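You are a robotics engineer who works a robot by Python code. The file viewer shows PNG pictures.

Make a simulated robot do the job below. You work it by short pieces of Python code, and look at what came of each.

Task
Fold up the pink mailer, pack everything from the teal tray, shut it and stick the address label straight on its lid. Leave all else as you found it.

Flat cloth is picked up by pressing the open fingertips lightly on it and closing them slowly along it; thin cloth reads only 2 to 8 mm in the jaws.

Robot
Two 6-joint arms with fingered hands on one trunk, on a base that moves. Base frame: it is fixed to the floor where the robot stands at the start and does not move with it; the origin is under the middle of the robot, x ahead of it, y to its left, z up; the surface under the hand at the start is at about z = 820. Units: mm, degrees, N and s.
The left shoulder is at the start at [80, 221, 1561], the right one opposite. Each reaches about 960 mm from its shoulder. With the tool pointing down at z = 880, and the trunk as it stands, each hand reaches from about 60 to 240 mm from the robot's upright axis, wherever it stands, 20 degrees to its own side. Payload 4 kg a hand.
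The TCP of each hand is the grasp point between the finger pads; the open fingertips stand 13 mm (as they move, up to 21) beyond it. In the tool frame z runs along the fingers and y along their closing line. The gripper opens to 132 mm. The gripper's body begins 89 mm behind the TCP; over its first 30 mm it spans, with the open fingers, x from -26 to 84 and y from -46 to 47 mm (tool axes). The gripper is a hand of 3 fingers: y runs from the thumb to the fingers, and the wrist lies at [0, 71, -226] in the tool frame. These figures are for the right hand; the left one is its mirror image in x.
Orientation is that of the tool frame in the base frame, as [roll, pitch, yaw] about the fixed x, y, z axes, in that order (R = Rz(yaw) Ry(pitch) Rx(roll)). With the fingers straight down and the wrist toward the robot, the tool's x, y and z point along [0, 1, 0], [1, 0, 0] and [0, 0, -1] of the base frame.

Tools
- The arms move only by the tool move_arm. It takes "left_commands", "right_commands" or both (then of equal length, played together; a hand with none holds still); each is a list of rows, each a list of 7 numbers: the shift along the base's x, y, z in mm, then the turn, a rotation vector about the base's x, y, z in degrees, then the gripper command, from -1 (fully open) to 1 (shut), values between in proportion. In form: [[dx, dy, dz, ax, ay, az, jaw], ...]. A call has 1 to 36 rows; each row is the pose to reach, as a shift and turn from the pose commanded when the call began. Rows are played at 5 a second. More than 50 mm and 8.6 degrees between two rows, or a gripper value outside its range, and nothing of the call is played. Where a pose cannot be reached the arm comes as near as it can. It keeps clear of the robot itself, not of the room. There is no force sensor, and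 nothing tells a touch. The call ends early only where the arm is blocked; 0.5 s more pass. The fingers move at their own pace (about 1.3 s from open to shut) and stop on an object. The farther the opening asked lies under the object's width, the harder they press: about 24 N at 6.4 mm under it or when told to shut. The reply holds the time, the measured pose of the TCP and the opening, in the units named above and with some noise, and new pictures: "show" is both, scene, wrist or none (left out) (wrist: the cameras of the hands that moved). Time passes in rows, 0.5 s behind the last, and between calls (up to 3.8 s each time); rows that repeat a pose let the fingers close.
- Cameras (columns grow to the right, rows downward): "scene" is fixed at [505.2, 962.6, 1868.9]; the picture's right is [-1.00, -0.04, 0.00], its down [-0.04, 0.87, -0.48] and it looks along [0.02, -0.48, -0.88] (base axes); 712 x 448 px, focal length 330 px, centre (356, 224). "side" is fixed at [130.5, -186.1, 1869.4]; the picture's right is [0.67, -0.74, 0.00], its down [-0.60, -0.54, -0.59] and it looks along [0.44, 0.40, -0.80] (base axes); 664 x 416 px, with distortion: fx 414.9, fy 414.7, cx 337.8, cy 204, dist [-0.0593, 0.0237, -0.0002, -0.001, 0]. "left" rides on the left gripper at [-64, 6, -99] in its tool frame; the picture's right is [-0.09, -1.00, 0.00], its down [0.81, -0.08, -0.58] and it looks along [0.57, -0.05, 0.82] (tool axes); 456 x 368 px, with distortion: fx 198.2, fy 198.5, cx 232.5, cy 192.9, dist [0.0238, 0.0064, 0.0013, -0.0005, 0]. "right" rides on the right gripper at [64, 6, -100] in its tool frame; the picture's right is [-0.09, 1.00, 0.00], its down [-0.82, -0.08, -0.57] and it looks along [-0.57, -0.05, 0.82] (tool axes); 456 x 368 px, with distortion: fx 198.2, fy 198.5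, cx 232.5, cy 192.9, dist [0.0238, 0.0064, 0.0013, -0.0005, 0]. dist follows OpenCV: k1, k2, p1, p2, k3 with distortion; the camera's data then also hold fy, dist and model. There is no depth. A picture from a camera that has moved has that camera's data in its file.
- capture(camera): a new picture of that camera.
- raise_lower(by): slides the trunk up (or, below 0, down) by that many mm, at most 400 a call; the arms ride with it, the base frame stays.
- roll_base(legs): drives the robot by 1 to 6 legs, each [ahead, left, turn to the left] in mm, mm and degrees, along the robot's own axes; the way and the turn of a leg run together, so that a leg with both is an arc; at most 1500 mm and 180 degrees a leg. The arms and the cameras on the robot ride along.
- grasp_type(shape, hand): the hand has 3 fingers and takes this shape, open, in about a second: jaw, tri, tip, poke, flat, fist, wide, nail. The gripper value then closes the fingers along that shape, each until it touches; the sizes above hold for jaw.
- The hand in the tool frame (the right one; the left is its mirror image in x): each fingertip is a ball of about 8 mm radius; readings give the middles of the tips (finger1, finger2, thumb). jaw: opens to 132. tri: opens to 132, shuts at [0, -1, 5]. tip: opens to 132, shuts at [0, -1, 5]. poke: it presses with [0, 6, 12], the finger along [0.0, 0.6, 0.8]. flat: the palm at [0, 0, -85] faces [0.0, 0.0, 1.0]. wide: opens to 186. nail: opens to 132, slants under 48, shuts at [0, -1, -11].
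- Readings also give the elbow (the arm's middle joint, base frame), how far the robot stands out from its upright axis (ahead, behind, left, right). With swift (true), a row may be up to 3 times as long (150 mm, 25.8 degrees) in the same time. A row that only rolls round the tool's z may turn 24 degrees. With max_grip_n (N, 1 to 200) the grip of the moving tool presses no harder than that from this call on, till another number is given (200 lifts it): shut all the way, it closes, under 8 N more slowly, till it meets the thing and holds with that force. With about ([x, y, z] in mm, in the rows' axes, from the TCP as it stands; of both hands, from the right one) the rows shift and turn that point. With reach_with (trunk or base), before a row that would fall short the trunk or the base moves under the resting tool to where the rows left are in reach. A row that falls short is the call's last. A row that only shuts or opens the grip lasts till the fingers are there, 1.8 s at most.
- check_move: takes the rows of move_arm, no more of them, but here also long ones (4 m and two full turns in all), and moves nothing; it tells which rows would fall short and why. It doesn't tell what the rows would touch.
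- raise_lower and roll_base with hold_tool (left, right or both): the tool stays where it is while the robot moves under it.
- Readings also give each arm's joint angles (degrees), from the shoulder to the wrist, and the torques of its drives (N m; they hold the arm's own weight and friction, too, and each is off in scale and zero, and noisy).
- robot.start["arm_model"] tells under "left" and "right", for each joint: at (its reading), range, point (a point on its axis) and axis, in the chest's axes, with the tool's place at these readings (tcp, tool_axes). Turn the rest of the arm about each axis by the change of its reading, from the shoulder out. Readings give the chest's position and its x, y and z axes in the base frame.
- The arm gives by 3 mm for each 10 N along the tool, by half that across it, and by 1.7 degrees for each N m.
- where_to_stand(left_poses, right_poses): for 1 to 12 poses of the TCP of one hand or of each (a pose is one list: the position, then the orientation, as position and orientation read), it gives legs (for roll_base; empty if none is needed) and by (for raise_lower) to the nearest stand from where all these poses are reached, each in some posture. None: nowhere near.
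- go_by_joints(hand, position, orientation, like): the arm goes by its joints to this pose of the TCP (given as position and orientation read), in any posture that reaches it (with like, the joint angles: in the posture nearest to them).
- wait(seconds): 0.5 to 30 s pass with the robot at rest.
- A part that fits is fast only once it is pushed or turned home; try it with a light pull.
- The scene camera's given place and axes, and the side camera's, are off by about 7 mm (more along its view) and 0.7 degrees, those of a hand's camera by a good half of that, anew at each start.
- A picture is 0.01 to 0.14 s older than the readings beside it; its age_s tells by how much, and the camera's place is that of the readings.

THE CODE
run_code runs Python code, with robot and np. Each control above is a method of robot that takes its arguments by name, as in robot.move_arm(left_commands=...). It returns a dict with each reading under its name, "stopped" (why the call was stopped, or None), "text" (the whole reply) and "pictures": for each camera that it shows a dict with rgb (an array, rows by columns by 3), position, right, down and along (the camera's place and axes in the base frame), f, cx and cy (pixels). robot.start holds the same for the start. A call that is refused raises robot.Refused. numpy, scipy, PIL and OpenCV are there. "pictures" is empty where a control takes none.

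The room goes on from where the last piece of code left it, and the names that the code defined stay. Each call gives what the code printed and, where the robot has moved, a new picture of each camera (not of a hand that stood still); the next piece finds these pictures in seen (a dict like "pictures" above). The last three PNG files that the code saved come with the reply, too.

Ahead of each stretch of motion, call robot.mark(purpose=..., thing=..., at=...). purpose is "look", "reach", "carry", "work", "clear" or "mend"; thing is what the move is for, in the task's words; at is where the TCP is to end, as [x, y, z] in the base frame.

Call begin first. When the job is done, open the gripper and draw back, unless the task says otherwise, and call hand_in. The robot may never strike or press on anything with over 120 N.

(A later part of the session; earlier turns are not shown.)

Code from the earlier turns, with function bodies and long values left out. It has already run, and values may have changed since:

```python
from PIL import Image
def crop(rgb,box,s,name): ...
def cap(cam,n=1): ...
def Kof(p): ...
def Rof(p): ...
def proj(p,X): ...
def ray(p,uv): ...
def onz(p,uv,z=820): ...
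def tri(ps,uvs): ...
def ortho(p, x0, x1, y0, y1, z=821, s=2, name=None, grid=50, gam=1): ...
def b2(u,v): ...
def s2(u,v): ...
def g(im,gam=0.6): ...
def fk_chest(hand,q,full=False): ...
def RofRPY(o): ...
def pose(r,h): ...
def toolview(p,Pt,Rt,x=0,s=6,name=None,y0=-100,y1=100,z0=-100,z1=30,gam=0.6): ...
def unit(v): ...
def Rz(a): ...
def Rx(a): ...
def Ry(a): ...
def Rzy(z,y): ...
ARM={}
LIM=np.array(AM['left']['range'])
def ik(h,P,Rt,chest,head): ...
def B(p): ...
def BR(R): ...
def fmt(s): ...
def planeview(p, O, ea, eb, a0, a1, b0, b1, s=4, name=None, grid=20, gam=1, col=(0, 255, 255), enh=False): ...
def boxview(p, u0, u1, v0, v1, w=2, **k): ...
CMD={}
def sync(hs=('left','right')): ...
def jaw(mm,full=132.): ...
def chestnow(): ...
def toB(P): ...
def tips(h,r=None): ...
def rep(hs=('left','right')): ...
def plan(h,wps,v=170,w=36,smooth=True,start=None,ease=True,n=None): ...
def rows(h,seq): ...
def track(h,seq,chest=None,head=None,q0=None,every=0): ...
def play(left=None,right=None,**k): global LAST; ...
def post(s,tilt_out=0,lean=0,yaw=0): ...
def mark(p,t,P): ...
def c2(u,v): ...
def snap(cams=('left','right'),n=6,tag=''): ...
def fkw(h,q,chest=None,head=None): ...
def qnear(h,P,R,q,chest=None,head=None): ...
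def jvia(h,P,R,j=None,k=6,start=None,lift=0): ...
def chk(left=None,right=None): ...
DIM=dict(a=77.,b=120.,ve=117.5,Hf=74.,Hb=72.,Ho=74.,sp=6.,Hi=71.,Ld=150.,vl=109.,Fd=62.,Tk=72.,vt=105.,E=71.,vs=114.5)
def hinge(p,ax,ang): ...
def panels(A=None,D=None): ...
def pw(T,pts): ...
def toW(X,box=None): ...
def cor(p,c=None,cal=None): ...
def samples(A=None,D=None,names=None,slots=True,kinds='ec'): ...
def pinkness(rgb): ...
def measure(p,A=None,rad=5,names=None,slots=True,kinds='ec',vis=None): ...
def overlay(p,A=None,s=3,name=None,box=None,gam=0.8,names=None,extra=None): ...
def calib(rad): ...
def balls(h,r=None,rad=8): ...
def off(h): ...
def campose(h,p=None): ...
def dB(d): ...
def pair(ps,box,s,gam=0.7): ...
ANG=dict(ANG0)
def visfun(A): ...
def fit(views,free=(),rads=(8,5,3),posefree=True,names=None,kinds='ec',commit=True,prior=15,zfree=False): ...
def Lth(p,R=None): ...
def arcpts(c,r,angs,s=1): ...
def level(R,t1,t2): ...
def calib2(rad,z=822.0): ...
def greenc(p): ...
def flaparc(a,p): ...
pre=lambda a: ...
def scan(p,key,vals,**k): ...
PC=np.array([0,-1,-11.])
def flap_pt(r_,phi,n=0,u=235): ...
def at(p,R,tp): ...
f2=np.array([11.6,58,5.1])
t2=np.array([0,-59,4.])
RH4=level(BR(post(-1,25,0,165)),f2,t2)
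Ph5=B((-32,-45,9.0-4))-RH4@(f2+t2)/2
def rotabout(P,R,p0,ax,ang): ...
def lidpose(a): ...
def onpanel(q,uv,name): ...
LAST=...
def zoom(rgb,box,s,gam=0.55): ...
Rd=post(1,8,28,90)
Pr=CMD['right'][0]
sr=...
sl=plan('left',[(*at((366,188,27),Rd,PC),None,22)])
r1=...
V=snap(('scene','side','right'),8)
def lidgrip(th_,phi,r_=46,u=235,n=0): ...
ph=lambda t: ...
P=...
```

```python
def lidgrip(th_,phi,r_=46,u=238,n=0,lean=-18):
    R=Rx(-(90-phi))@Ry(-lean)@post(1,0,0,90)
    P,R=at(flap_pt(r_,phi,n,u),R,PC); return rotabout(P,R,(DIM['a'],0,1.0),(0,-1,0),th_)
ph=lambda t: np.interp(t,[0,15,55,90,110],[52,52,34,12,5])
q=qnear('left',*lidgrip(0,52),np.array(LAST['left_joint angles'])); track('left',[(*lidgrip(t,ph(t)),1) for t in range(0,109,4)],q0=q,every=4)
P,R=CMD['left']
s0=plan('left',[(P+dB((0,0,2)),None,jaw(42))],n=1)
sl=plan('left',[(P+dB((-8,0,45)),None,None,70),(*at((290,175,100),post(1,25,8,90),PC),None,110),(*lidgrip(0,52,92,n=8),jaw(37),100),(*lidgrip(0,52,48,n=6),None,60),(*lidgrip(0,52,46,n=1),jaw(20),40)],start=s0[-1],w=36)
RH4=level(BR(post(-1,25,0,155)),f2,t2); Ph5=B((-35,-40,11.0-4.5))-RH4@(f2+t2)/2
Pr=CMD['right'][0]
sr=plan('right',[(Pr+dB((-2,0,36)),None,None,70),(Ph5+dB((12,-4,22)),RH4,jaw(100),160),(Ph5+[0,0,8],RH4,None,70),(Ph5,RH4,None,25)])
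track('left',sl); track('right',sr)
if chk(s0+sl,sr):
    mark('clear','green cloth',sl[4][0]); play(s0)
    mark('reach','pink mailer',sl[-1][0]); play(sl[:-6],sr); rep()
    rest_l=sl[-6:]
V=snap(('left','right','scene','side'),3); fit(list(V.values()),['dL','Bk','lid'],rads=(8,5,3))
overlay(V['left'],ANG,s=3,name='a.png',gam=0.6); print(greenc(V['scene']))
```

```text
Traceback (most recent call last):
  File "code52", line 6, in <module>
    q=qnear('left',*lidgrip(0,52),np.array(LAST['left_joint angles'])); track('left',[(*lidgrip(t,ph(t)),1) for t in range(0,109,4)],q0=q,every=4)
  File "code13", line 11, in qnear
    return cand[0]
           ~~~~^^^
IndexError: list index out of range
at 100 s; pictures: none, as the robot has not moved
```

```python
import inspect
from PIL import Image
S=cap('scene',6); D=cap('side',6)
Image.fromarray(zoom(S['rgb'],(150,30,620,448),2) if False else S['rgb']).resize((1424,896),Image.LANCZOS).save('scene_now.png')
Image.fromarray(D['rgb']).resize((1328,832),Image.LANCZOS).save('side_now.png')
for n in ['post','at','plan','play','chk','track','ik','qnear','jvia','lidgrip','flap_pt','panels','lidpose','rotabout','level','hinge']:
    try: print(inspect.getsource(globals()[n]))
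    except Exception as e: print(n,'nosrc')
```

```text
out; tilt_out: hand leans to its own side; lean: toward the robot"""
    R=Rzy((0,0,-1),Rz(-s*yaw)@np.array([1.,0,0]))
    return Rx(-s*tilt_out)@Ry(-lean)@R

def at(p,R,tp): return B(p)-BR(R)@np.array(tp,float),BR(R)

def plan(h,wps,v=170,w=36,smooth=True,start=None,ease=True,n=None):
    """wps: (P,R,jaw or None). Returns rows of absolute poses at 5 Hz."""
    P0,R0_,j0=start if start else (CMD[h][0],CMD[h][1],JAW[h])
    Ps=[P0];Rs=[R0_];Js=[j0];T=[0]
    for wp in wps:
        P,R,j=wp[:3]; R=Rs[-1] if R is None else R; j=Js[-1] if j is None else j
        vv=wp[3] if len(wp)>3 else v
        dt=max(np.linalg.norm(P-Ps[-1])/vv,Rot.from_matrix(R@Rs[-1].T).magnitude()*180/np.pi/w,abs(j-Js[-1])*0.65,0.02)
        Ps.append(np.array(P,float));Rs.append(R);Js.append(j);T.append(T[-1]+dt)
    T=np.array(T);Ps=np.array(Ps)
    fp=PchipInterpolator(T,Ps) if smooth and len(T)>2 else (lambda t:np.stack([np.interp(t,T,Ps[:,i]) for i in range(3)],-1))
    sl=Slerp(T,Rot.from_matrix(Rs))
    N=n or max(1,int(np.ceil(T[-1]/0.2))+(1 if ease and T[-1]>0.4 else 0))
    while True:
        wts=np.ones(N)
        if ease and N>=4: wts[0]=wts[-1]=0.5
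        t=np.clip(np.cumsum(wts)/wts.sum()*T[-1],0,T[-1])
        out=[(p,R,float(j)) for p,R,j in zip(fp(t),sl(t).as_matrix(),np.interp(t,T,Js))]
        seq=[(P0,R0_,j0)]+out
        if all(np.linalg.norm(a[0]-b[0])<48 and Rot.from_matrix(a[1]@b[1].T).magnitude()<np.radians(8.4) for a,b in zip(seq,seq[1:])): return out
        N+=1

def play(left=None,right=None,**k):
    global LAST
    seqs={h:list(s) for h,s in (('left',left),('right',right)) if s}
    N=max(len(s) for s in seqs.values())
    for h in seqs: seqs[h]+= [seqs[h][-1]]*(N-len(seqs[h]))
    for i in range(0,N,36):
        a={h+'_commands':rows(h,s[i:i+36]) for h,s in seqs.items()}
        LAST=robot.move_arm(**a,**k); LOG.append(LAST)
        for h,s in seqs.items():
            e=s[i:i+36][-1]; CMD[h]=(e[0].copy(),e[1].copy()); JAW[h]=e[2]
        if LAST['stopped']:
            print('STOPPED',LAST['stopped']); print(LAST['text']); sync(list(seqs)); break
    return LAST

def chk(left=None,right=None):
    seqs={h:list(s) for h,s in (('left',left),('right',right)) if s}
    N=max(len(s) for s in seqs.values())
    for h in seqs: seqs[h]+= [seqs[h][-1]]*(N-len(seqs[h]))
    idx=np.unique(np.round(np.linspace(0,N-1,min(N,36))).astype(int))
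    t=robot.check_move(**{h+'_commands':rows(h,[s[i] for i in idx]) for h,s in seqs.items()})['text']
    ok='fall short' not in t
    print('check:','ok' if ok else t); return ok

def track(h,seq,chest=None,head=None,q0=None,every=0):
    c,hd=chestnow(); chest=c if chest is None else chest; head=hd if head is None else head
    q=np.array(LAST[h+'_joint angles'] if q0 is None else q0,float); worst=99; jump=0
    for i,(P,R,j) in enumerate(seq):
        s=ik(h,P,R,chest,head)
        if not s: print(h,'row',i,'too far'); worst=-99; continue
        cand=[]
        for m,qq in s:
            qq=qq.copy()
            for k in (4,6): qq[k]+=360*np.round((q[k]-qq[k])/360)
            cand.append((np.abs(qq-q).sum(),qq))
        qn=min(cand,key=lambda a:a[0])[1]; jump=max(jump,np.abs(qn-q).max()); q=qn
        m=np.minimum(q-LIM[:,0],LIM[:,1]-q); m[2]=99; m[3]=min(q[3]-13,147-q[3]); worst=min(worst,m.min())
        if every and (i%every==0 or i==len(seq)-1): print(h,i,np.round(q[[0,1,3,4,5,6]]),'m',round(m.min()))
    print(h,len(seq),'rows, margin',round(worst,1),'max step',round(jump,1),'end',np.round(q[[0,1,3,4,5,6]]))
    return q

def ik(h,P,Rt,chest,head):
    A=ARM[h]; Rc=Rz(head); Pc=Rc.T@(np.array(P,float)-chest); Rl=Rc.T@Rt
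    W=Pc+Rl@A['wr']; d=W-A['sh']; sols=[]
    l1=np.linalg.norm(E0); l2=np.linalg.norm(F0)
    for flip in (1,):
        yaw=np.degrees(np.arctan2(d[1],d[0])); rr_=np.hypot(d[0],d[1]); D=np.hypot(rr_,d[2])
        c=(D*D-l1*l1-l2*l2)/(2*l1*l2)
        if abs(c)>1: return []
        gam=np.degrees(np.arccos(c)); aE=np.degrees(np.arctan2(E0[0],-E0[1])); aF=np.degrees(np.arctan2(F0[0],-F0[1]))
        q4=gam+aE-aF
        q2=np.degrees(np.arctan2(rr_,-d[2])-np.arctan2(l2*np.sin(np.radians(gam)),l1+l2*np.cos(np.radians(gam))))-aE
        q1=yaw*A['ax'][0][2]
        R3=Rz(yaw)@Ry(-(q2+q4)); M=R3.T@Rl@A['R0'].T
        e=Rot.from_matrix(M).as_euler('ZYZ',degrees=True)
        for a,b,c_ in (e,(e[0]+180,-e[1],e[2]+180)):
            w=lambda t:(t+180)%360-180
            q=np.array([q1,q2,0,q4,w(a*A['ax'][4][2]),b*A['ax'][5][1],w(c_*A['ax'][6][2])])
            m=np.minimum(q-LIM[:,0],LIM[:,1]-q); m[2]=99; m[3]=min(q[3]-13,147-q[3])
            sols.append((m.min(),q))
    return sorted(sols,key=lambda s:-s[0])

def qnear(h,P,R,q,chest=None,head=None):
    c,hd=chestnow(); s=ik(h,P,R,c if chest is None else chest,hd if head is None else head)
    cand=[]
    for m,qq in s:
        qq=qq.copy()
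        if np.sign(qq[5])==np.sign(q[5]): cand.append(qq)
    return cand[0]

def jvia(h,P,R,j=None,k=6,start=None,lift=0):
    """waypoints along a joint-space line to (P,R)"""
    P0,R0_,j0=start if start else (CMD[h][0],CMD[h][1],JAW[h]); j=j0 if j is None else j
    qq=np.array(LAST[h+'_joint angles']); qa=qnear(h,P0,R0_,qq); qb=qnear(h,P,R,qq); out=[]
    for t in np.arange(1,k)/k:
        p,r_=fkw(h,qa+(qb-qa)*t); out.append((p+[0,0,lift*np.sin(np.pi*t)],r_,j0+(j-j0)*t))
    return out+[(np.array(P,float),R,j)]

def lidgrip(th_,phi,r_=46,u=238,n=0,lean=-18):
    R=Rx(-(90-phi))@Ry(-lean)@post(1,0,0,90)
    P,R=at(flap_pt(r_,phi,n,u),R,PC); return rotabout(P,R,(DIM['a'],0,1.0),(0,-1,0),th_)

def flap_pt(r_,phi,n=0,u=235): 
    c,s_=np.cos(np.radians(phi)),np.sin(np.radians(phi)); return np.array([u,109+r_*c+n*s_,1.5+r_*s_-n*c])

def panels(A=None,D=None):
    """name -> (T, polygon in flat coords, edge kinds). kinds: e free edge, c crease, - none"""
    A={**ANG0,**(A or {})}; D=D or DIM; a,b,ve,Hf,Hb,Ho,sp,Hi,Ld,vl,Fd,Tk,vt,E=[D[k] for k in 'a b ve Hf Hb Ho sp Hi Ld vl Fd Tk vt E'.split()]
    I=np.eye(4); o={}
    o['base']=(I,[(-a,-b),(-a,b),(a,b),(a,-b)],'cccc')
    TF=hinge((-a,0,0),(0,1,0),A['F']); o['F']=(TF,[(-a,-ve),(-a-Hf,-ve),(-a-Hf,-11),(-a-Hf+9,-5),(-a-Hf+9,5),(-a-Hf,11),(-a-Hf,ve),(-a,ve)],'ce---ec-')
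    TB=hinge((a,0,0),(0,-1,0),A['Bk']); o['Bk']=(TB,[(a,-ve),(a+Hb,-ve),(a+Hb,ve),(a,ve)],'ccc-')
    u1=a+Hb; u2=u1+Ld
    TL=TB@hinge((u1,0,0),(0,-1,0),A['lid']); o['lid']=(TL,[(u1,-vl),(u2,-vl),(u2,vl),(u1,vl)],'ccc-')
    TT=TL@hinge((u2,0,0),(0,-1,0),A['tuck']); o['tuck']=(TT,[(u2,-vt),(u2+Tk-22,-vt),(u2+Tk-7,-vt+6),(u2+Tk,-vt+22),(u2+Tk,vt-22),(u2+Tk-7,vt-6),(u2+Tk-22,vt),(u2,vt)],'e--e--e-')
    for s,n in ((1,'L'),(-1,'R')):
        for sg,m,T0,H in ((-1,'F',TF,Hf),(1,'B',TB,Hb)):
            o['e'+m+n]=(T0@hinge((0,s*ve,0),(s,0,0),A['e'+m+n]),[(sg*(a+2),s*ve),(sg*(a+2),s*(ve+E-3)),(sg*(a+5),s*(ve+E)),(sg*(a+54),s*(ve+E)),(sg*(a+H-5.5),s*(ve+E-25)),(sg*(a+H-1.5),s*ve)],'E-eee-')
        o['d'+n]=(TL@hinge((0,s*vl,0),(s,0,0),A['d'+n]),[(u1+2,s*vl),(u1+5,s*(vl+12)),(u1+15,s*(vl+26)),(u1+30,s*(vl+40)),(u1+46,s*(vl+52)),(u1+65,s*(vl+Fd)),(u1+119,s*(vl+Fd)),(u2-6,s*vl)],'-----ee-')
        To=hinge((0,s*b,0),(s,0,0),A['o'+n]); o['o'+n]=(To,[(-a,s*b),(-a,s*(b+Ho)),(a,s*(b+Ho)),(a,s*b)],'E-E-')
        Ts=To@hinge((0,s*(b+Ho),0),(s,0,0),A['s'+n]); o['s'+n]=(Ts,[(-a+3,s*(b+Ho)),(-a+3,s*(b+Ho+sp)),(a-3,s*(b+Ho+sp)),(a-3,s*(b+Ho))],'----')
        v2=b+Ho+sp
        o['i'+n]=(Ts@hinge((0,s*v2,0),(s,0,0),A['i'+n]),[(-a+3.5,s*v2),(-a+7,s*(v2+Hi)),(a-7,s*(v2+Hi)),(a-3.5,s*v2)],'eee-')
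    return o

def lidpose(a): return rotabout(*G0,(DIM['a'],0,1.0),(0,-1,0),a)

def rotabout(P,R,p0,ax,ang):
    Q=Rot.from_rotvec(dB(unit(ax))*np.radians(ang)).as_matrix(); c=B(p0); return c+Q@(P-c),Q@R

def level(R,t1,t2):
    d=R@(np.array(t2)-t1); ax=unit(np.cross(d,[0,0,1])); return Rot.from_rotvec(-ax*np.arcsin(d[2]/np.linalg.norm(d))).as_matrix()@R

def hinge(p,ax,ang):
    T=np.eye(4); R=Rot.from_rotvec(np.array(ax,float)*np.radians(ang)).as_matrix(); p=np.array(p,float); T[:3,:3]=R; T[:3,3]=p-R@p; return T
at 100 s; pictures: scene_now.png, side_now.png
```

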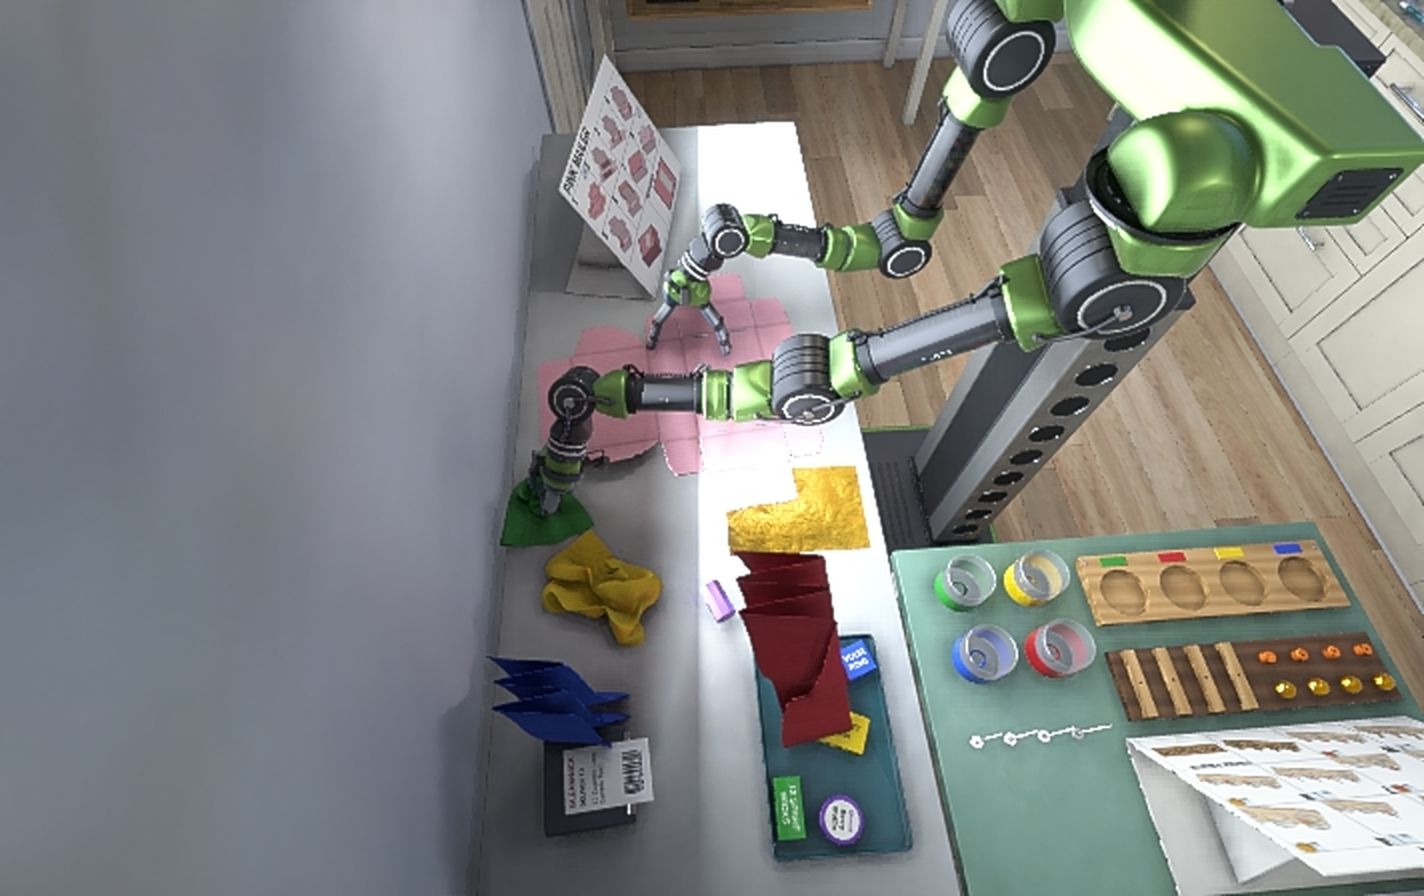

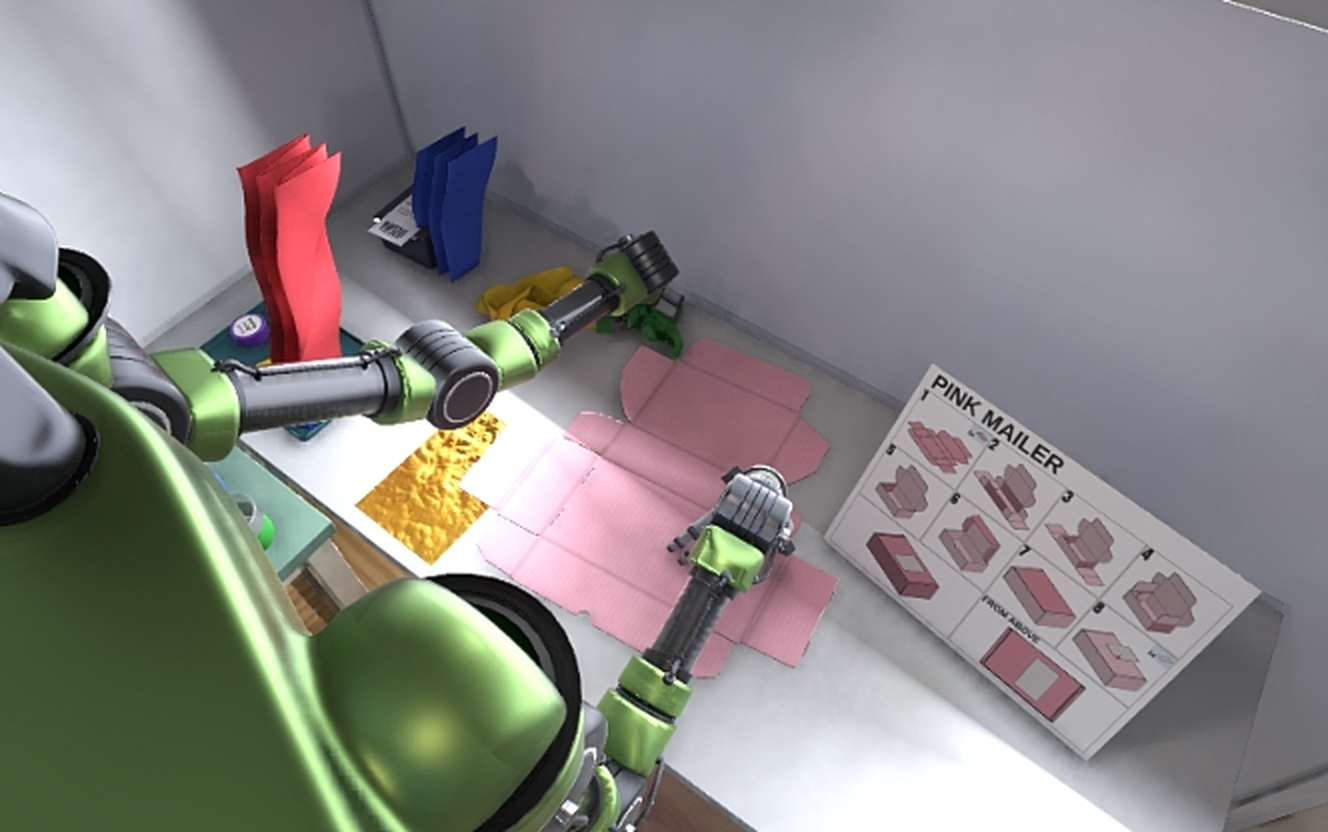

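```python
c,hd=chestnow(); print(c,hd); print(LIM)
def best(h,P,R,chest=None,head=None,sign=None):
    c,hd=chestnow(); s=ik(h,P,R,c if chest is None else chest,hd if head is None else head)
    if sign is not None: s=[x for x in s if np.sign(x[1][5])==sign]
    return s[0] if s else (-99,np.zeros(7))
for dz in (0,-40):
  for u_ in (222,238):
    for lean in (0,-8,-14,-18):
        out=[]
        for t in (0,20,45,70,90,100,110,120):
            P,R=lidgrip(t,ph(t),46,u_,0,lean); m,q=best('left',P,R,c+[0,0,dz],sign=-1); out.append('%4d(%4d,%4d,%4d)'%(m,q[4],q[5],q[6]))
        print(dz,u_,lean,' '.join(out))
```

```text
[  45.4  200.5 1342. ] 5.7
[[-107.  107.]
 [ -66.  124.]
 [   0.    0.]
 [   2.  147.]
 [-164.  164.]
 [-115.  115.]
 [-172.  172.]]
0 222 0   15(  -2, -99, -82)   21(  -2, -93, -82)   35(   9, -69, -91)   33(  44, -45,-126)    0(  84, -49,-171)    0(  97, -54, 171)   14( 106, -61, 157)   29( 114, -67, 142)
0 222 -8   14(  -1,-100, -88)   16(  -1, -98, -88)   36(   9, -78, -95)   31(  36, -53,-124)    6(  72, -51,-165)   -4(  86, -53, 176)   11(  97, -58, 160)   27( 107, -62, 144)
0 222 -14   15(  -1, -99, -91)   13(  -2,-101, -92)   30(   8, -84, -99)   30(  31, -60,-123)   11(  63, -53,-160)   -7(  77, -53,-179)    8(  89, -56, 163)   26( 101, -59, 145)
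0 222 -18   17(  -1, -97, -94)   11(  -2,-103, -94)   26(   7, -88,-101)   29(  28, -64,-123)   13(  58, -54,-158)   -4(  71, -53,-176)    6(  84, -55, 165)   25(  97, -56, 146)
0 238 0   17(  -2, -97, -83)   22(  -2, -92, -83)   35(   9, -71, -91)   32(  42, -47,-123)    4(  82, -49,-167)   -2(  95, -54, 174)   12( 104, -61, 159)   26( 114, -66, 145)
0 238 -8   17(  -1, -97, -88)   17(  -1, -97, -88)   35(   9, -79, -95)   30(  35, -55,-122)   10(  70, -51,-161)   -7(  84, -53, 179)    8(  95, -58, 163)   25( 106, -62, 146)
0 238 -14   19(  -1, -94, -91)   14(  -1,-100, -92)   29(   8, -85, -99)   29(  30, -62,-121)   14(  61, -54,-157)   -4(  75, -53,-176)    5(  88, -56, 166)   24( 100, -59, 147)
0 238 -18  -99(   0,   0,   0)   12(  -2,-102, -94)   25(   7, -89,-101)   28(  28, -66,-121)   16(  56, -56,-155)   -1(  69, -54,-173)    3(  83, -55, 168)   23(  96, -56, 148)
-40 222 0    9(  -2,-105, -83)   15(  -2, -99, -83)   30(   9, -76, -90)   28(  40, -50,-120)    9(  78, -50,-162)   -7(  92, -53, 179)    7( 102, -59, 164)   22( 112, -64, 149)
-40 222 -8    7(  -1,-107, -88)   10(  -2,-104, -88)   30(   9, -84, -94)   26(  33, -59,-119)   15(  67, -53,-156)   -2(  81, -54,-174)    3(  93, -57, 168)   20( 104, -60, 151)
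-40 222 -14    7(  -1,-107, -92)    7(  -2,-107, -92)   24(   8, -90, -98)   25(  29, -66,-119)   18(  59, -56,-153)    1(  72, -54,-170)    0(  85, -56, 171)   18(  97, -57, 153)
-40 222 -18    8(  -1,-106, -94)    5(  -2,-109, -94)   20(   7, -94,-100)   24(  27, -70,-119)   20(  54, -58,-151)    3(  67, -55,-168)   -1(  80, -56, 173)   17(  93, -55, 154)
-40 238 0   11(  -2,-103, -83)   16(  -2, -98, -83)   31(   9, -77, -89)   26(  38, -52,-117)   12(  76, -50,-159)   -5(  90, -53,-177)    4( 101, -59, 167)   20( 111, -64, 151)
-40 238 -8   10(  -1,-104, -88)   11(  -1,-103, -88)   28(   9, -86, -94)   25(  33, -61,-117)   18(  65, -54,-153)    0(  79, -54,-171)    0(  91, -58, 171)   18( 103, -60, 153)
-40 238 -14   11(  -1,-103, -92)    8(  -2,-106, -92)   23(   8, -91, -98)   24(  29, -68,-117)   21(  57, -57,-150)    4(  70, -55,-167)   -2(  83, -57, 174)   16(  96, -58, 155)
-40 238 -18   14(  -1,-100, -94)    6(  -2,-108, -95)   19(   7, -95,-100)   24(  26, -72,-118)   23(  52, -60,-148)    6(  65, -56,-165)   -4(  78, -56, 176)   15(  92, -56, 156)
at 100 s; pictures: none, as the robot has not moved
```

```python
def lidgrip2(th_,phi,r_=46,u=232,n=0,lean=0,dphi=0):
    R=Rx(-(90-phi-dphi))@Ry(-lean)@post(1,0,0,-90)
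    P,R=at(flap_pt(r_,phi,n,u),R,PC); return rotabout(P,R,(DIM['a'],0,1.0),(0,-1,0),th_)
ph2=lambda t: np.interp(t,[0,12,50,90,150],[48,48,28,5,0])
for dz in (0,-40,60):
    for lean in (15,0,-12):
        out=[]
        for t in (0,20,45,70,90,110,130,150,165):
            P,R=lidgrip2(t,ph2(t),46,232,0,lean); m,q=best('left',P,R,c+[0,0,dz],sign=-1); out.append('%3d(%4d,%4d,%4d)'%(m,q[4],q[5],q[6]))
        print(dz,lean,' '.join(out))
P,R=lidgrip2(0,48); print(best('left',P,R,sign=-1)); P,R=lidgrip2(150,0); print(best('left',P,R,sign=-1), P+R@np.array([0,71,-226]))
```

```text
0 15  32(  83, -82,  75)  30(  91, -84,  62)  16( 105, -98,  37)  -5( 108,-120,  13) -20(  99,-135,  -7) -23(  85,-138, -30) -21(  68,-136, -56) -13(  54,-128, -81)  -3(  47,-118, -97)
0 0  22(  81, -92,  77)  19(  86, -95,  71)   9(  97,-105,  49)  -7( 100,-122,  25) -20(  93,-135,   4) -21(  80,-136, -17) -18(  65,-133, -44)  -8(  52,-123, -70)   3(  48,-111, -88)
0 -12 -99(   0,   0,   0)  12(  83,-102,  75)   3(  92,-111,  58) -10(  94,-125,  34) -21(  87,-136,  13) -20(  75,-135,  -8) -15(  60,-130, -35)  -2(  49,-117, -62)  11(  47,-103, -80)
-40 15  31(  82, -83,  83)  30(  90, -84,  69)  18( 106, -96,  43)  -2( 112,-117,  20) -19( 106,-134,   2) -23(  93,-138, -19) -24(  76,-139, -46) -17(  59,-132, -73)  -8(  50,-123, -91)
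-40 0  20(  81, -94,  86)  19(  87, -95,  78)  10(  99,-104,  56)  -5( 104,-120,  33) -19(  99,-134,  13) -22(  87,-137,  -8) -20(  71,-135, -35) -11(  56,-126, -63)   0(  50,-115, -82)
-40 -12 -99(   0,   0,   0)  11(  85,-103,  82)   3(  95,-111,  65)  -9(  99,-124,  42) -20(  94,-135,  22) -22(  82,-137,   0) -18(  66,-133, -27)  -6(  52,-121, -55)   6(  48,-108, -75)
60 15  30(  85, -81,  62)  30(  92, -84,  51)  13( 103,-101,  26)  -8( 100,-123,   0) -21(  85,-136, -26) -21(  73,-136, -46) -17(  59,-132, -69)  -7(  48,-122, -91)   3(  44,-111,-106)
60 0 -99(   0,   0,   0)  20(  85, -94,  60)   8(  94,-106,  38)  -8(  93,-123,  12) -19(  82,-134, -10) -19(  70,-134, -31) -13(  57,-128, -55)  -1(  48,-116, -79)  10(  45,-104, -95)
60 -12 -99(   0,   0,   0)  14(  80,-100,  62)   3(  88,-111,  46) -10(  87,-125,  22) -19(  77,-134,   0) -17(  66,-132, -21)  -9(  54,-124, -46)   4(  46,-110, -70)  17(  45, -97, -88)
(22.156311919304216, array([ 11.53,  39.18,   0.  ,  38.74,  81.39, -92.84,  77.39]))
(-8.061859653994006, array([  20.39,   -5.43,    0.  ,  101.03,   52.73, -123.06,  -70.19])) [410.24 579.6  962.56]
at 100 s; pictures: none, as the robot has not moved
```

```python
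for name,fn in (('flip',lambda t,p,l:lidgrip2(t,p,46,232,0,l)),('norm',lambda t,p,l:lidgrip(t,p,46,232,0,l))):
  for lean in (15,0,-12):
    for phi in (20,35,50,65,80):
        out=[]
        for t in (0,20,45,70,90,110,130,150,165):
            P,R=fn(t,phi,lean); m,q=best('left',P,R,c,sign=-1); out.append('%3d(%4d,%4d,%4d)'%(m,q[4],q[5],q[6]))
        print(name,lean,phi,' '.join(out))
```

```text
flip 15 20 -99(   0,   0,   0)  11( 110,-103,  43)   5( 110,-109,  32)  -1( 107,-116,  14)  -7( 101,-122,  -5) -11(  91,-126, -30) -10(  79,-125, -58)  -4(  68,-119, -87)   2(  62,-112,-107)
flip 15 35  27(  96, -87,  65)  25(  99, -89,  56)  20( 102, -94,  39)  13( 103,-101,  15)   7( 101,-107,  -7)   2(  96,-112, -34)   0(  88,-115, -63)   1(  79,-113, -94)   5(  74,-109,-117)
flip 15 50  32(  81, -82,  77)  33(  84, -81,  66)  34(  90, -80,  45)  31(  97, -83,  15)  25( 101, -89, -11)  18( 102, -96, -40)  11( 100,-103, -70)   6(  93,-108,-103)   5(  86,-109,-131)
flip 15 65  34(  64, -80,  86)  38(  66, -76,  76)  37(  73, -67,  53)  33(  88, -62,  16)  38( 104, -65, -18)  38( 114, -76, -51)  23( 117, -91, -81)   9( 111,-105,-114) -99(   0,   0,   0)
flip 15 80  33(  47, -81,  94)  40(  46, -74,  86)  31(  49, -57,  67)  27(  74, -36,  24)  35( 116, -36, -34)  25( 138, -55, -73)  22( 141, -80, -98)   4( 131,-110,-129) -99(   0,   0,   0)
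flip 0 20 -99(   0,   0,   0) -99(   0,   0,   0)   0( 102,-115,  42)  -4( 100,-119,  27)  -7(  94,-122,   8)  -8(  85,-123, -16)  -5(  75,-120, -46)   1(  67,-113, -75)   9(  64,-105, -96)
flip 0 35 -99(   0,   0,   0)  15(  93, -99,  64)  13(  95,-101,  52)  10(  94,-104,  31)   7(  92,-107,   8)   5(  88,-109, -19)   5(  83,-109, -49)   8(  79,-106, -81)  12(  77,-102,-104)
flip 0 50  22(  79, -92,  79)  22(  81, -92,  76)  24(  83, -90,  61)  26(  86, -88,  35)  26(  89, -88,   7)  23(  93, -91, -23)  19(  95, -95, -55)  15(  94, -99, -88)  13(  92,-101,-114)
flip 0 65  24(  65, -90,  91)  26(  65, -88,  87)  34(  66, -80,  71)  26(  73, -69,  41)  28(  87, -64,   5)  38( 103, -67, -32)  36( 113, -78, -66)  21( 115, -93, -98)   8( 109,-106,-131)
flip 0 80  25(  49, -89,  99)  28(  47, -86,  96)  31(  45, -73,  83)  21(  52, -49,  55)  25(  84, -32,   6)  33( 130, -39, -56)  19( 144, -63, -89)  22( 141, -91,-112) -99(   0,   0,   0)
flip -12 20 -99(   0,   0,   0) -99(   0,   0,   0)  -5(  96,-120,  48)  -7(  94,-122,  36)  -8(  88,-123,  18)  -7(  79,-122,  -6)  -1(  69,-116, -36)   7(  64,-107, -66)  15(  64, -99, -88)
flip -12 35 -99(   0,   0,   0)   7(  88,-107,  65)   6(  90,-108,  61)   5(  88,-109,  43)   5(  85,-109,  21)   7(  81,-107,  -7)  10(  78,-104, -39)  15(  77, -99, -71)  18(  78, -96, -95)
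flip -12 50 -99(   0,   0,   0)  14(  78,-100,  81)  16(  79, -98,  71)  19(  79, -95,  49)  23(  80, -91,  22)  26(  84, -88,  -9)  26(  89, -88, -43)  23(  93, -91, -77)  21(  95, -93,-103)
flip -12 65  17(  64, -94,  88)  18(  64, -96,  92)  24(  63, -90,  81)  24(  65, -79,  57)  21(  74, -67,  26)  29(  91, -62, -14)  35( 107, -68, -54)  33( 116, -81, -88)  20( 116, -94,-114)
flip -12 80  21(  51, -93,  99)  20(  49, -94, 102)  29(  44, -85,  93)  18(  44, -63,  72)  18(  59, -38,  39)  30( 112, -28, -31)  17( 146, -48, -81)  16( 147, -77,-105) -99(   0,   0,   0)
norm 15 20  35(  29, -79, -83)  44(  32, -70, -90)  48(  41, -53,-105)  31(  69, -36,-140)   0( 111, -37, 171)  26( 137, -56, 138)  17( 146, -81, 118)   6( 148,-108, 102) -17( 140,-132,  84)
norm 15 35  29(  13, -85, -77)  39(  13, -75, -79)  36(  15, -52, -85)  32(  33, -20,-108)  19( 144, -18, 135)  -1( 165, -48, 110)  -4( 168, -81, 101)  -1( 165,-116,  93) -99(   0,   0,   0)
norm 15 50  23(  -2, -91, -73)  33(  -5, -81, -71)  30( -13, -57, -66)  27( -43, -25, -37)  35(-127, -26,  46)   8(-155, -55,  73)  -2(-166, -88,  82) -17(-171,-132,  89) -99(   0,   0,   0)
norm 15 65  18( -18, -96, -70)  26( -24, -88, -66)  29( -37, -69, -53)  27( -69, -50, -17)  37(-106, -55,  22)  33(-130, -76,  49)  12(-143,-102,  68) -99(   0,   0,   0) -99(   0,   0,   0)
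norm 15 80  14( -33,-100, -69)  19( -41, -95, -63)  32( -55, -82, -46)  32( -80, -75, -15)  33(-101, -81,  13)  18(-117, -96,  38)  -2(-125,-117,  63) -99(   0,   0,   0) -99(   0,   0,   0)
norm 0 20  29(  29, -84, -98)  33(  31, -81,-100)  46(  36, -68,-109)  36(  50, -50,-130)   3(  80, -38,-168)  26( 119, -46, 145)  25( 138, -68, 116)  18( 145, -94,  97)  -1( 143,-116,  82)
norm 0 35  23(  14, -91, -88)  28(  14, -86, -90)  37(  15, -69, -94)  26(  21, -40,-106)  14(  68, -14,-157)   8( 155, -32, 110)  -1( 165, -65,  94)  -2( 166, -99,  85) -18( 159,-133,  74)
norm 0 50  17(   0, -97, -83)  21(  -2, -93, -82)  31(  -7, -75, -80)  20( -20, -42, -69)  25( -79, -19, -11)  19(-144, -40,  53)   3(-160, -73,  68)  -5(-169,-109,  75) -99(   0,   0,   0)
norm 0 65  12( -15,-102, -80)  15( -20, -99, -78)  30( -29, -84, -70)  20( -50, -60, -45)  26( -86, -53,  -5)  38(-117, -68,  28)  23(-134, -91,  51)  -8(-142,-123,  74) -99(   0,   0,   0)
norm 0 80  10( -29,-104, -76)  10( -36,-104, -74)  20( -47, -94, -63)  26( -67, -81, -36)  31( -88, -80,  -6)  22(-106, -92,  20)   5(-118,-109,  45) -99(   0,   0,   0) -99(   0,   0,   0)
norm -12 20 -99(   0,   0,   0)  26(  29, -88,-108)  35(  31, -79,-113)  33(  39, -61,-127)  17(  58, -43,-154)  17( 101, -38, 154)  31( 132, -57, 114)  19( 144, -83,  91)   9( 145,-105,  77)
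norm -12 35  19(  14, -89, -99)  20(  13, -94, -98)  32(  13, -82,-100)  23(  14, -55,-107)  21(  27, -24,-125)  20( 143, -18, 114)  -2( 166, -51,  86)  -4( 168, -86,  77)  -1( 165,-115,  70)
norm -12 50  17(   0, -97, -91)  14(  -2,-100, -90)  27(  -6, -87, -89)  18( -15, -58, -82)  18( -45, -29, -52)  30(-123, -32,  25)  13(-150, -63,  51)   0(-163, -96,  63) -99(   0,   0,   0)
norm -12 65  13( -13,-101, -85)   8( -18,-106, -85)  19( -26, -95, -80)  18( -41, -72, -62)  19( -70, -57, -28)  33(-104, -65,   9)  28(-124, -86,  35)   3(-137,-111,  58) -99(   0,   0,   0)
norm -12 80  12( -26,-101, -78)   4( -33,-110, -81)  11( -43,-103, -73)  23( -59, -89, -52)  25( -78, -83, -23)  23( -97, -91,   6)   9(-111,-105,  31)  -9(-115,-124,  63) -99(   0,   0,   0)
at 100 s; pictures: none, as the robot has not moved
```

```python
from matplotlib.path import Path as _P
```

```text
Traceback (most recent call last):
  File "code58", line 1, in <module>
    from matplotlib.path import Path as _P
ModuleNotFoundError: No module named 'matplotlib'
at 100 s; pictures: none, as the robot has not moved
```

```python
import cv2
def opening(j): return 66*(1-j)
def handsph(h,j,shape='jaw'):
    o=opening(j); t=o/132; sx=1 if h=='right' else -1; S=[]
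    ty=8+o/2; tz=5 if not (shape=='nail' and o<48) else -11
    for nm,x,sg in (('f1',12,1),('f2',-12,1),('th',0,-1)):
        pts=np.array([(x,sg*30,-90),(x,sg*(28+33*t),-38-7*t),(x,sg*(14+56*t),-15-2*t+(tz-5)*0.5),(x,sg*ty,tz)])
        for k,(a,b,ra,rb) in enumerate(zip(pts,pts[1:],(13,11,9.5),(11,9.5,8))):
            for s in np.linspace(0,1,5)[:-1]: S.append((nm,a+(b-a)*s,ra+(rb-ra)*s))
        S.append((nm+'tip',pts[-1],8))
    for y in (-20,0,20):
        for z in (-112,-130): S.append(('body',np.array([0,y,z]),28))
    for x in (45,68): S.append(('cam',np.array([sx*x,6,-106]),18))
    for z in (-155,-180,-205): S.append(('neck',np.array([0,0,z]),36))
    S.append(('wrist',np.array([0,25,-226]),45)); S.append(('wrist',np.array([0,71,-226]),48))
    return S
def paneldist(pb,A):
    """pb: Nx3 in box coords -> dict name->distances"""
    out={}
    for n,(T,poly,k) in panels(A).items():
        q=(pb-T[:3,3])@T[:3,:3]; cnt=np.array(poly,np.float32).reshape(-1,1,2)
        d2=np.array([max(0,-cv2.pointPolygonTest(cnt,(float(a),float(b)),True)) for a,b in q[:,:2]])
        out[n]=np.hypot(d2,q[:,2]-0.8)-0.8
    return out
def worldsph(h,P,R,j,shape='jaw'):
    S=handsph(h,j,shape); return [s[0] for s in S],np.array([toB(P+R@s[1]) for s in S]),np.array([s[2] for s in S])
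def clear(h,P,R,j,A,shape='jaw',lim=12,skip=()):
    nm,pb,rr=worldsph(h,P,R,j,shape); D=paneldist(pb,A); D['table']=pb[:,2]; res={}
    for n,d in D.items():
        if n in skip: continue
        for a,dd in zip(nm,d-rr):
            if dd<lim: res[(a,n)]=min(res.get((a,n),99),dd)
    return ' '.join('%s/%s:%.0f'%(a,n,d) for (a,n),d in sorted(res.items(),key=lambda x:x[1]))
def handhand(L,Rr,sl='jaw',sr='jaw'):
    n1,p1,r1=worldsph('left',*L,sl); n2,p2,r2=worldsph('right',*Rr,sr)
    d=np.linalg.norm(p1[:,None]-p2[None],axis=-1)-r1[:,None]-r2[None]; i,k=np.unravel_index(d.argmin(),d.shape); return round(d.min()),n1[i],n2[k]
print(jaw(100),jaw(42),f2,t2,PC)
RH4=level(BR(post(-1,25,0,155)),f2,t2); PH4=B((-30,-40,6.5))-RH4@(f2+t2)/2
print([toB(PH4+RH4@x).round() for x in (f2,t2)], best('right',PH4,RH4,c+[0,0,-40]))
for t in (60,90,105):
    A={**ANG,'Bk':t,'dL':ph(t)}
    print(t,'R:',clear('right',PH4,RH4,jaw(100),A,lim=25,skip=('table','base')))
    Lp=lidgrip(t,ph(t),46,238,0,-16); print('  L:',clear('left',*Lp,1,A,'nail',lim=15),handhand((*Lp,1),(PH4,RH4,jaw(100)),'nail'))
print(LAST['text'])
```

```text
-0.5151515151515151 0.36363636363636365 [11.6 58.   5.1] [  0. -59.   4.] [  0.  -1. -11.]
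[array([-86., -22.,   6.]), array([ 26., -58.,   6.])] (20.883453835073325, array([ -17.28,   -9.76,    0.  ,  126.12,   -4.73,  -73.5 , -137.96]))
60 R: f1tip/F:-3 f1/F:1 f2tip/F:6 f2/F:11
  L: thtip/dL:-2 th/dL:-0 f1tip/dL:-0 f2tip/dL:0 f1/dL:1 f2/dL:1 (242, 'f2', 'body')
90 R: f1tip/F:-3 f1/F:1 f2tip/F:6 f2/F:11
  L: thtip/dL:-1 f1tip/dL:-1 f2tip/dL:-0 th/dL:0 f1/dL:1 f2/dL:1 (220, 'f1tip', 'body')
105 R: f1tip/F:-3 f1/F:1 f2tip/F:6 f2/F:11
  L: thtip/dL:-1 f1tip/dL:-1 f2tip/dL:-1 th/dL:0 f1/dL:0 f2/dL:0 (203, 'f2tip', 'f2')
t: 99.9
left_position: [832.0, 483.5, 840.2]
left_orientation: [170.6, -27.7, 16.2]
left_opening: 0.1
left_shape: nail
left_fingertips: [[-12.0, 8.3, -11.4], [12.0, 4.3, -10.0], [0.0, -3.7, -15.3]]
left_joint angles: [-6.4, 45.8, 0.0, 40.3, -39.1, -73.4, -58.1]
left_joint torques: [-2.05, 21.99, -1.52, 7.05, -0.58, 0.33, -0.03]
left_elbow: [397.3, 426.9, 1108.8]
right_position: [593.2, 155.9, 836.8]
right_orientation: [177.8, 24.8, -92.0]
right_opening: 131.7
right_shape: jaw
right_fingertips: [[12.4, 75.3, 5.6], [-12.1, 74.4, 4.2], [-0.4, -75.6, 4.0]]
right_joint angles: [-4.9, 2.1, 0.0, 106.7, 11.9, -66.2, -159.2]
right_joint torques: [0.52, -3.6, 0.68, -5.18, -2.85, -1.59, -1.08]
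right_elbow: [199.2, -2.8, 969.0]
left joints allow a turn about the tool's z of: [90.0, -30.0]
trunk travel left (down, up): [-594.0, 246.0]
robot x, y, heading: [44.7, 202.9, 5.7]
stands out: [831.0, 290.0, 301.0, 298.0]
chest position: [45.4, 200.5, 1342.0]
chest axes: [[0.995, 0.0994, 0.0002], [-0.0994, 0.995, -0.0007], [-0.0003, 0.0007, 1.0]]
at 100 s; pictures: none, as the robot has not moved
```

```python
PH4=B((-17,-40,4.0))-RH4@(f2+t2)/2
print('R',clear('right',PH4,RH4,jaw(100),{**ANG,'Bk':105},lim=25,skip=('table','base')))
up=np.array([0,0,1.])
P0,R0=CMD['left']; Pp,Rp=lidgrip(0,52,92,236,7,-14)
L=plan('left',[(P0+[0,0,3],None,jaw(40)),(P0+[-8,-4,35],None,jaw(40)),(Pp+40*up,Rp,jaw(38))],v=150)
Pr,Rr=CMD['right']
Rq=plan('right',[(Pr+30*up,None,None),(PH4+52*up,RH4,jaw(100))],v=150)
track('left',L); track('right',Rq)
if chk(L,Rq):
    mark('reach','lid dust flap of the pink mailer',Pp)
    play(L,Rq)
    LAST=robot.raise_lower(by=-40); 
    for h in CMD: CMD[h]=(CMD[h][0]-40*up,CMD[h][1])
    rep(); print(chestnow())
    V=snap(('left','scene','side'),6)
```

```text
R f1tip/F:-4 f1/F:-0 f2tip/F:9 f2/F:12 th/Bk:22 body/lid:23 neck/lid:23 neck/dR:23 neck/tuck:24 body/dR:25 th/lid:25
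left 12 rows, margin 5.0 max step 9.9 end [   3.   48.   51.   -2. -110.  -95.]
right 6 rows, margin 13.3 max step 6.0 end [ -17.   -7.  125.   -4.  -75. -139.]
check: ok
t 104.8 stopped None chest [48.7, 202.2, 1301.3]
left tcpB [231.2 164.3  60.3] err [-2.2  0.5 -1.6] [-0.3 -0.  -0.1] open 38.2 nail
   tips tool [[-12.2, 27.4, -11.4], [12.6, 27.2, -10.5], [-0.2, -28.2, -11.9]] 
   tips box [[222.1, 151.4, 88.3], [245.9, 147.3, 82.7], [233.9, 193.6, 51.9]]
   q [2.8, 46.4, 0.0, 55.0, -1.9, -112.2, -95.4] tau [-1.4, 22.65, -1.29, 6.64, 0.12, -0.07, -0.16]
right tcpB [-14.7 -36.   21.4] err [ 1.1  0.7 -1.1] [0.2 0.2 0.2] open 100.4 jaw
   tips tool [[11.8, 56.9, 4.5], [-12.1, 56.6, 6.1], [-0.2, -59.6, 3.1]] 
   tips box [[-71.0, -22.3, 15.5], [-61.7, -1.7, 23.7], [40.7, -57.5, 15.5]]
   q [-16.6, -7.8, 0.0, 126.4, -3.8, -76.0, -138.8] tau [-1.36, 8.5, 0.38, 7.08, -0.08, 0.63, 0.15]
(array([  48.7,  202.2, 1301.3]), 5.7)
at 105 s; pictures: scene, right, left, side
```

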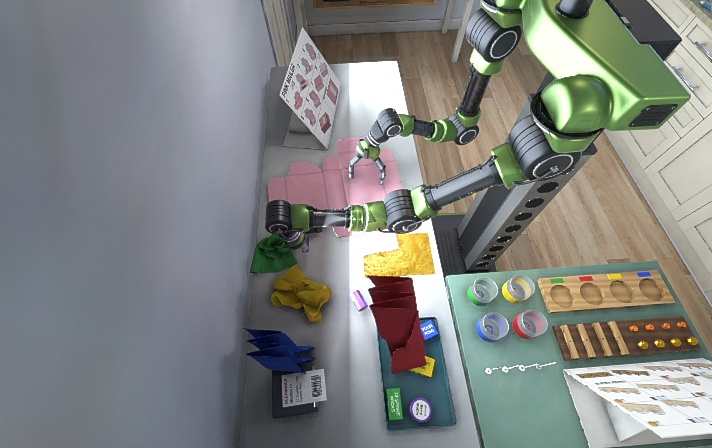

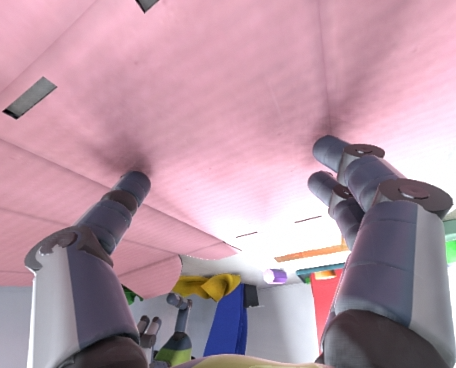

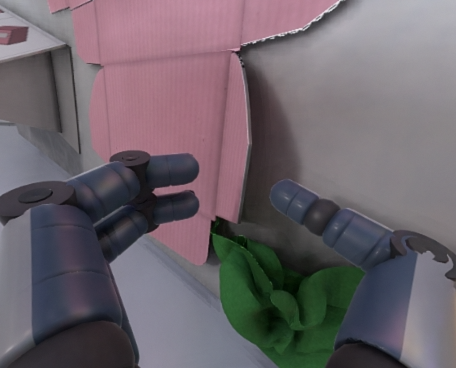

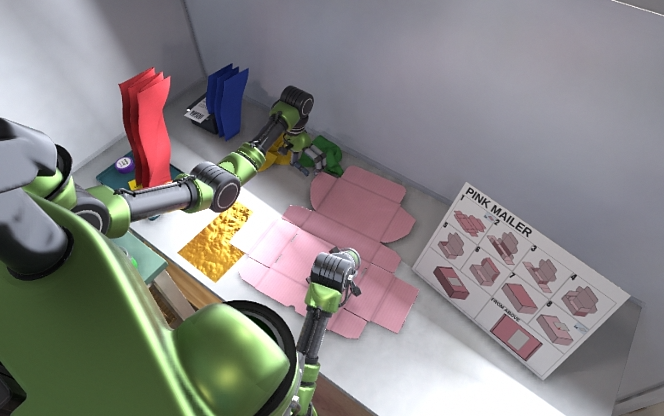

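```python
V.update(snap(('right',),6))
fit([V['left'],V['right'],V['side']],free=('dL',))
overlay(V['left'],ANG,3,'a.png',box=(60,0,400,368))
Image.fromarray(zoom(V['left']['rgb'],(170,170,330,310),6)).save('b.png')
Image.fromarray(zoom(V['side']['rgb'],(280,120,380,220),8)).save('c.png')
```

```text
fit n [114, 70, 401] med 0.31 c [511.35 222.62 822.  ] yaw 12.89 {'dL': 40.2}
at 105 s; pictures: a.png, b.png, c.png
```

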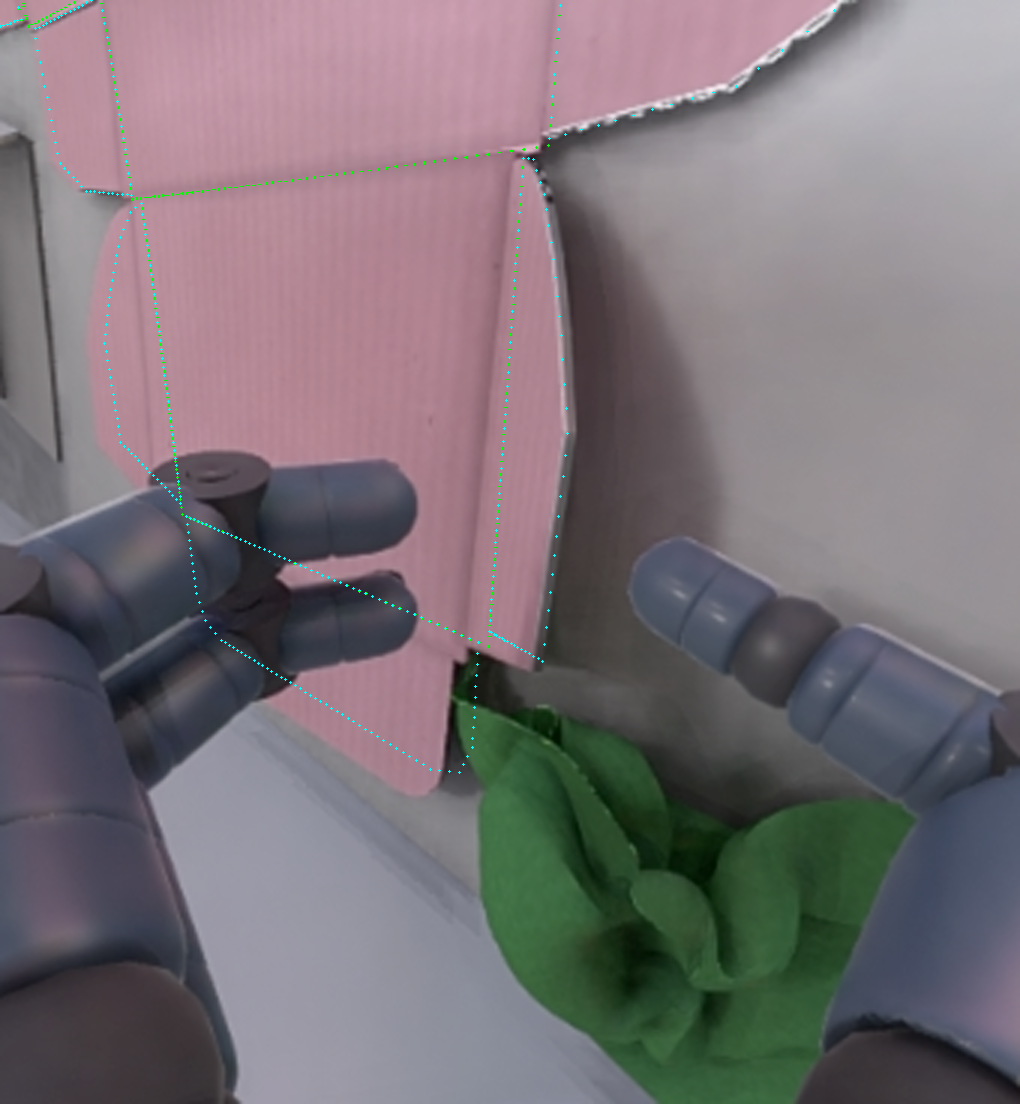

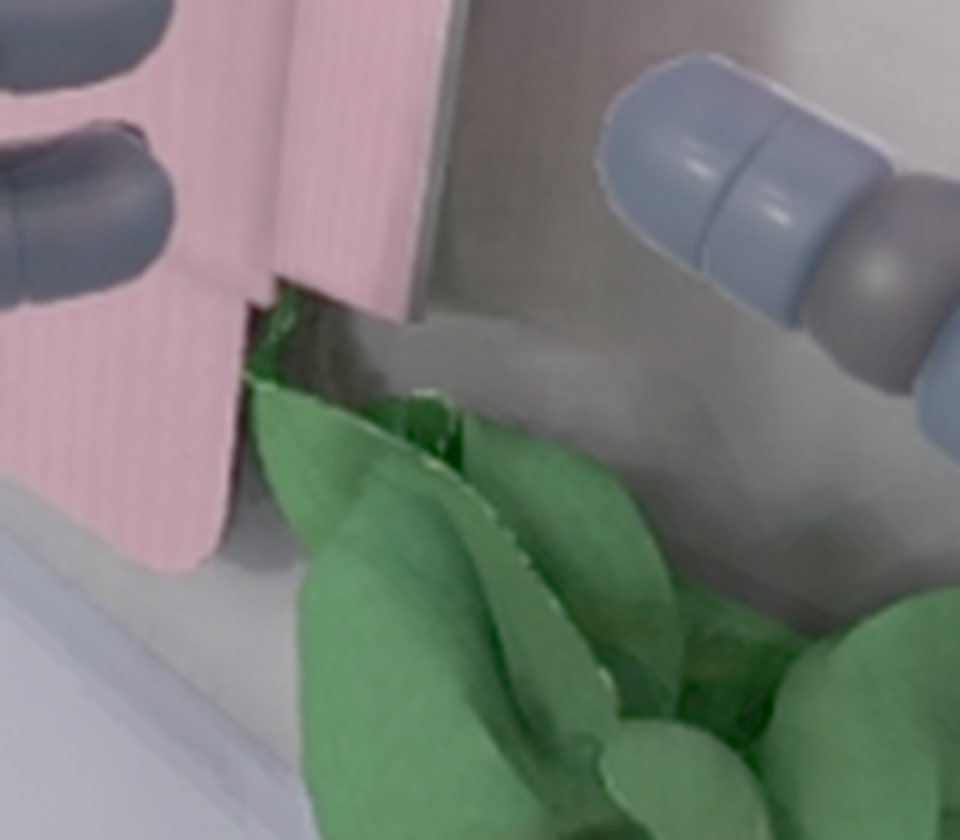

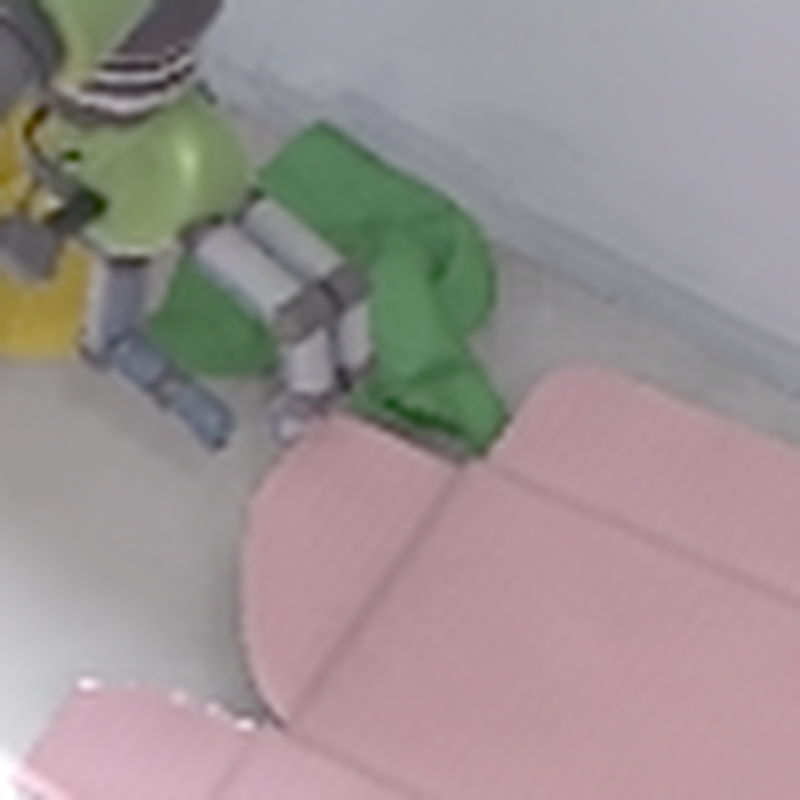

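```python
ANG['Bk']=2.0; ANG['dL']=34
fit([V['left'],V['right'],V['side']],free=('dL','Bk','lid','tuck'),rads=(10,8,5,3))
overlay(V['left'],ANG,2,'a.png',box=(60,0,400,368))
T=panels(ANG)['dL'][0]; print(pw(T,np.array([[236,109+46.],[236,173],[236,109]])))
```

```text
fit n [207, 136, 476] med 0.20 c [512.06 222.96 822.  ] yaw 12.68 {'dL': 36.3, 'Bk': 3.6, 'lid': 0.0, 'tuck': -0.9}
[[233.95 146.09  37.26]
 [233.27 160.59  47.9 ]
 [235.68 109.02  10.07]]
at 105 s; pictures: a.png
```

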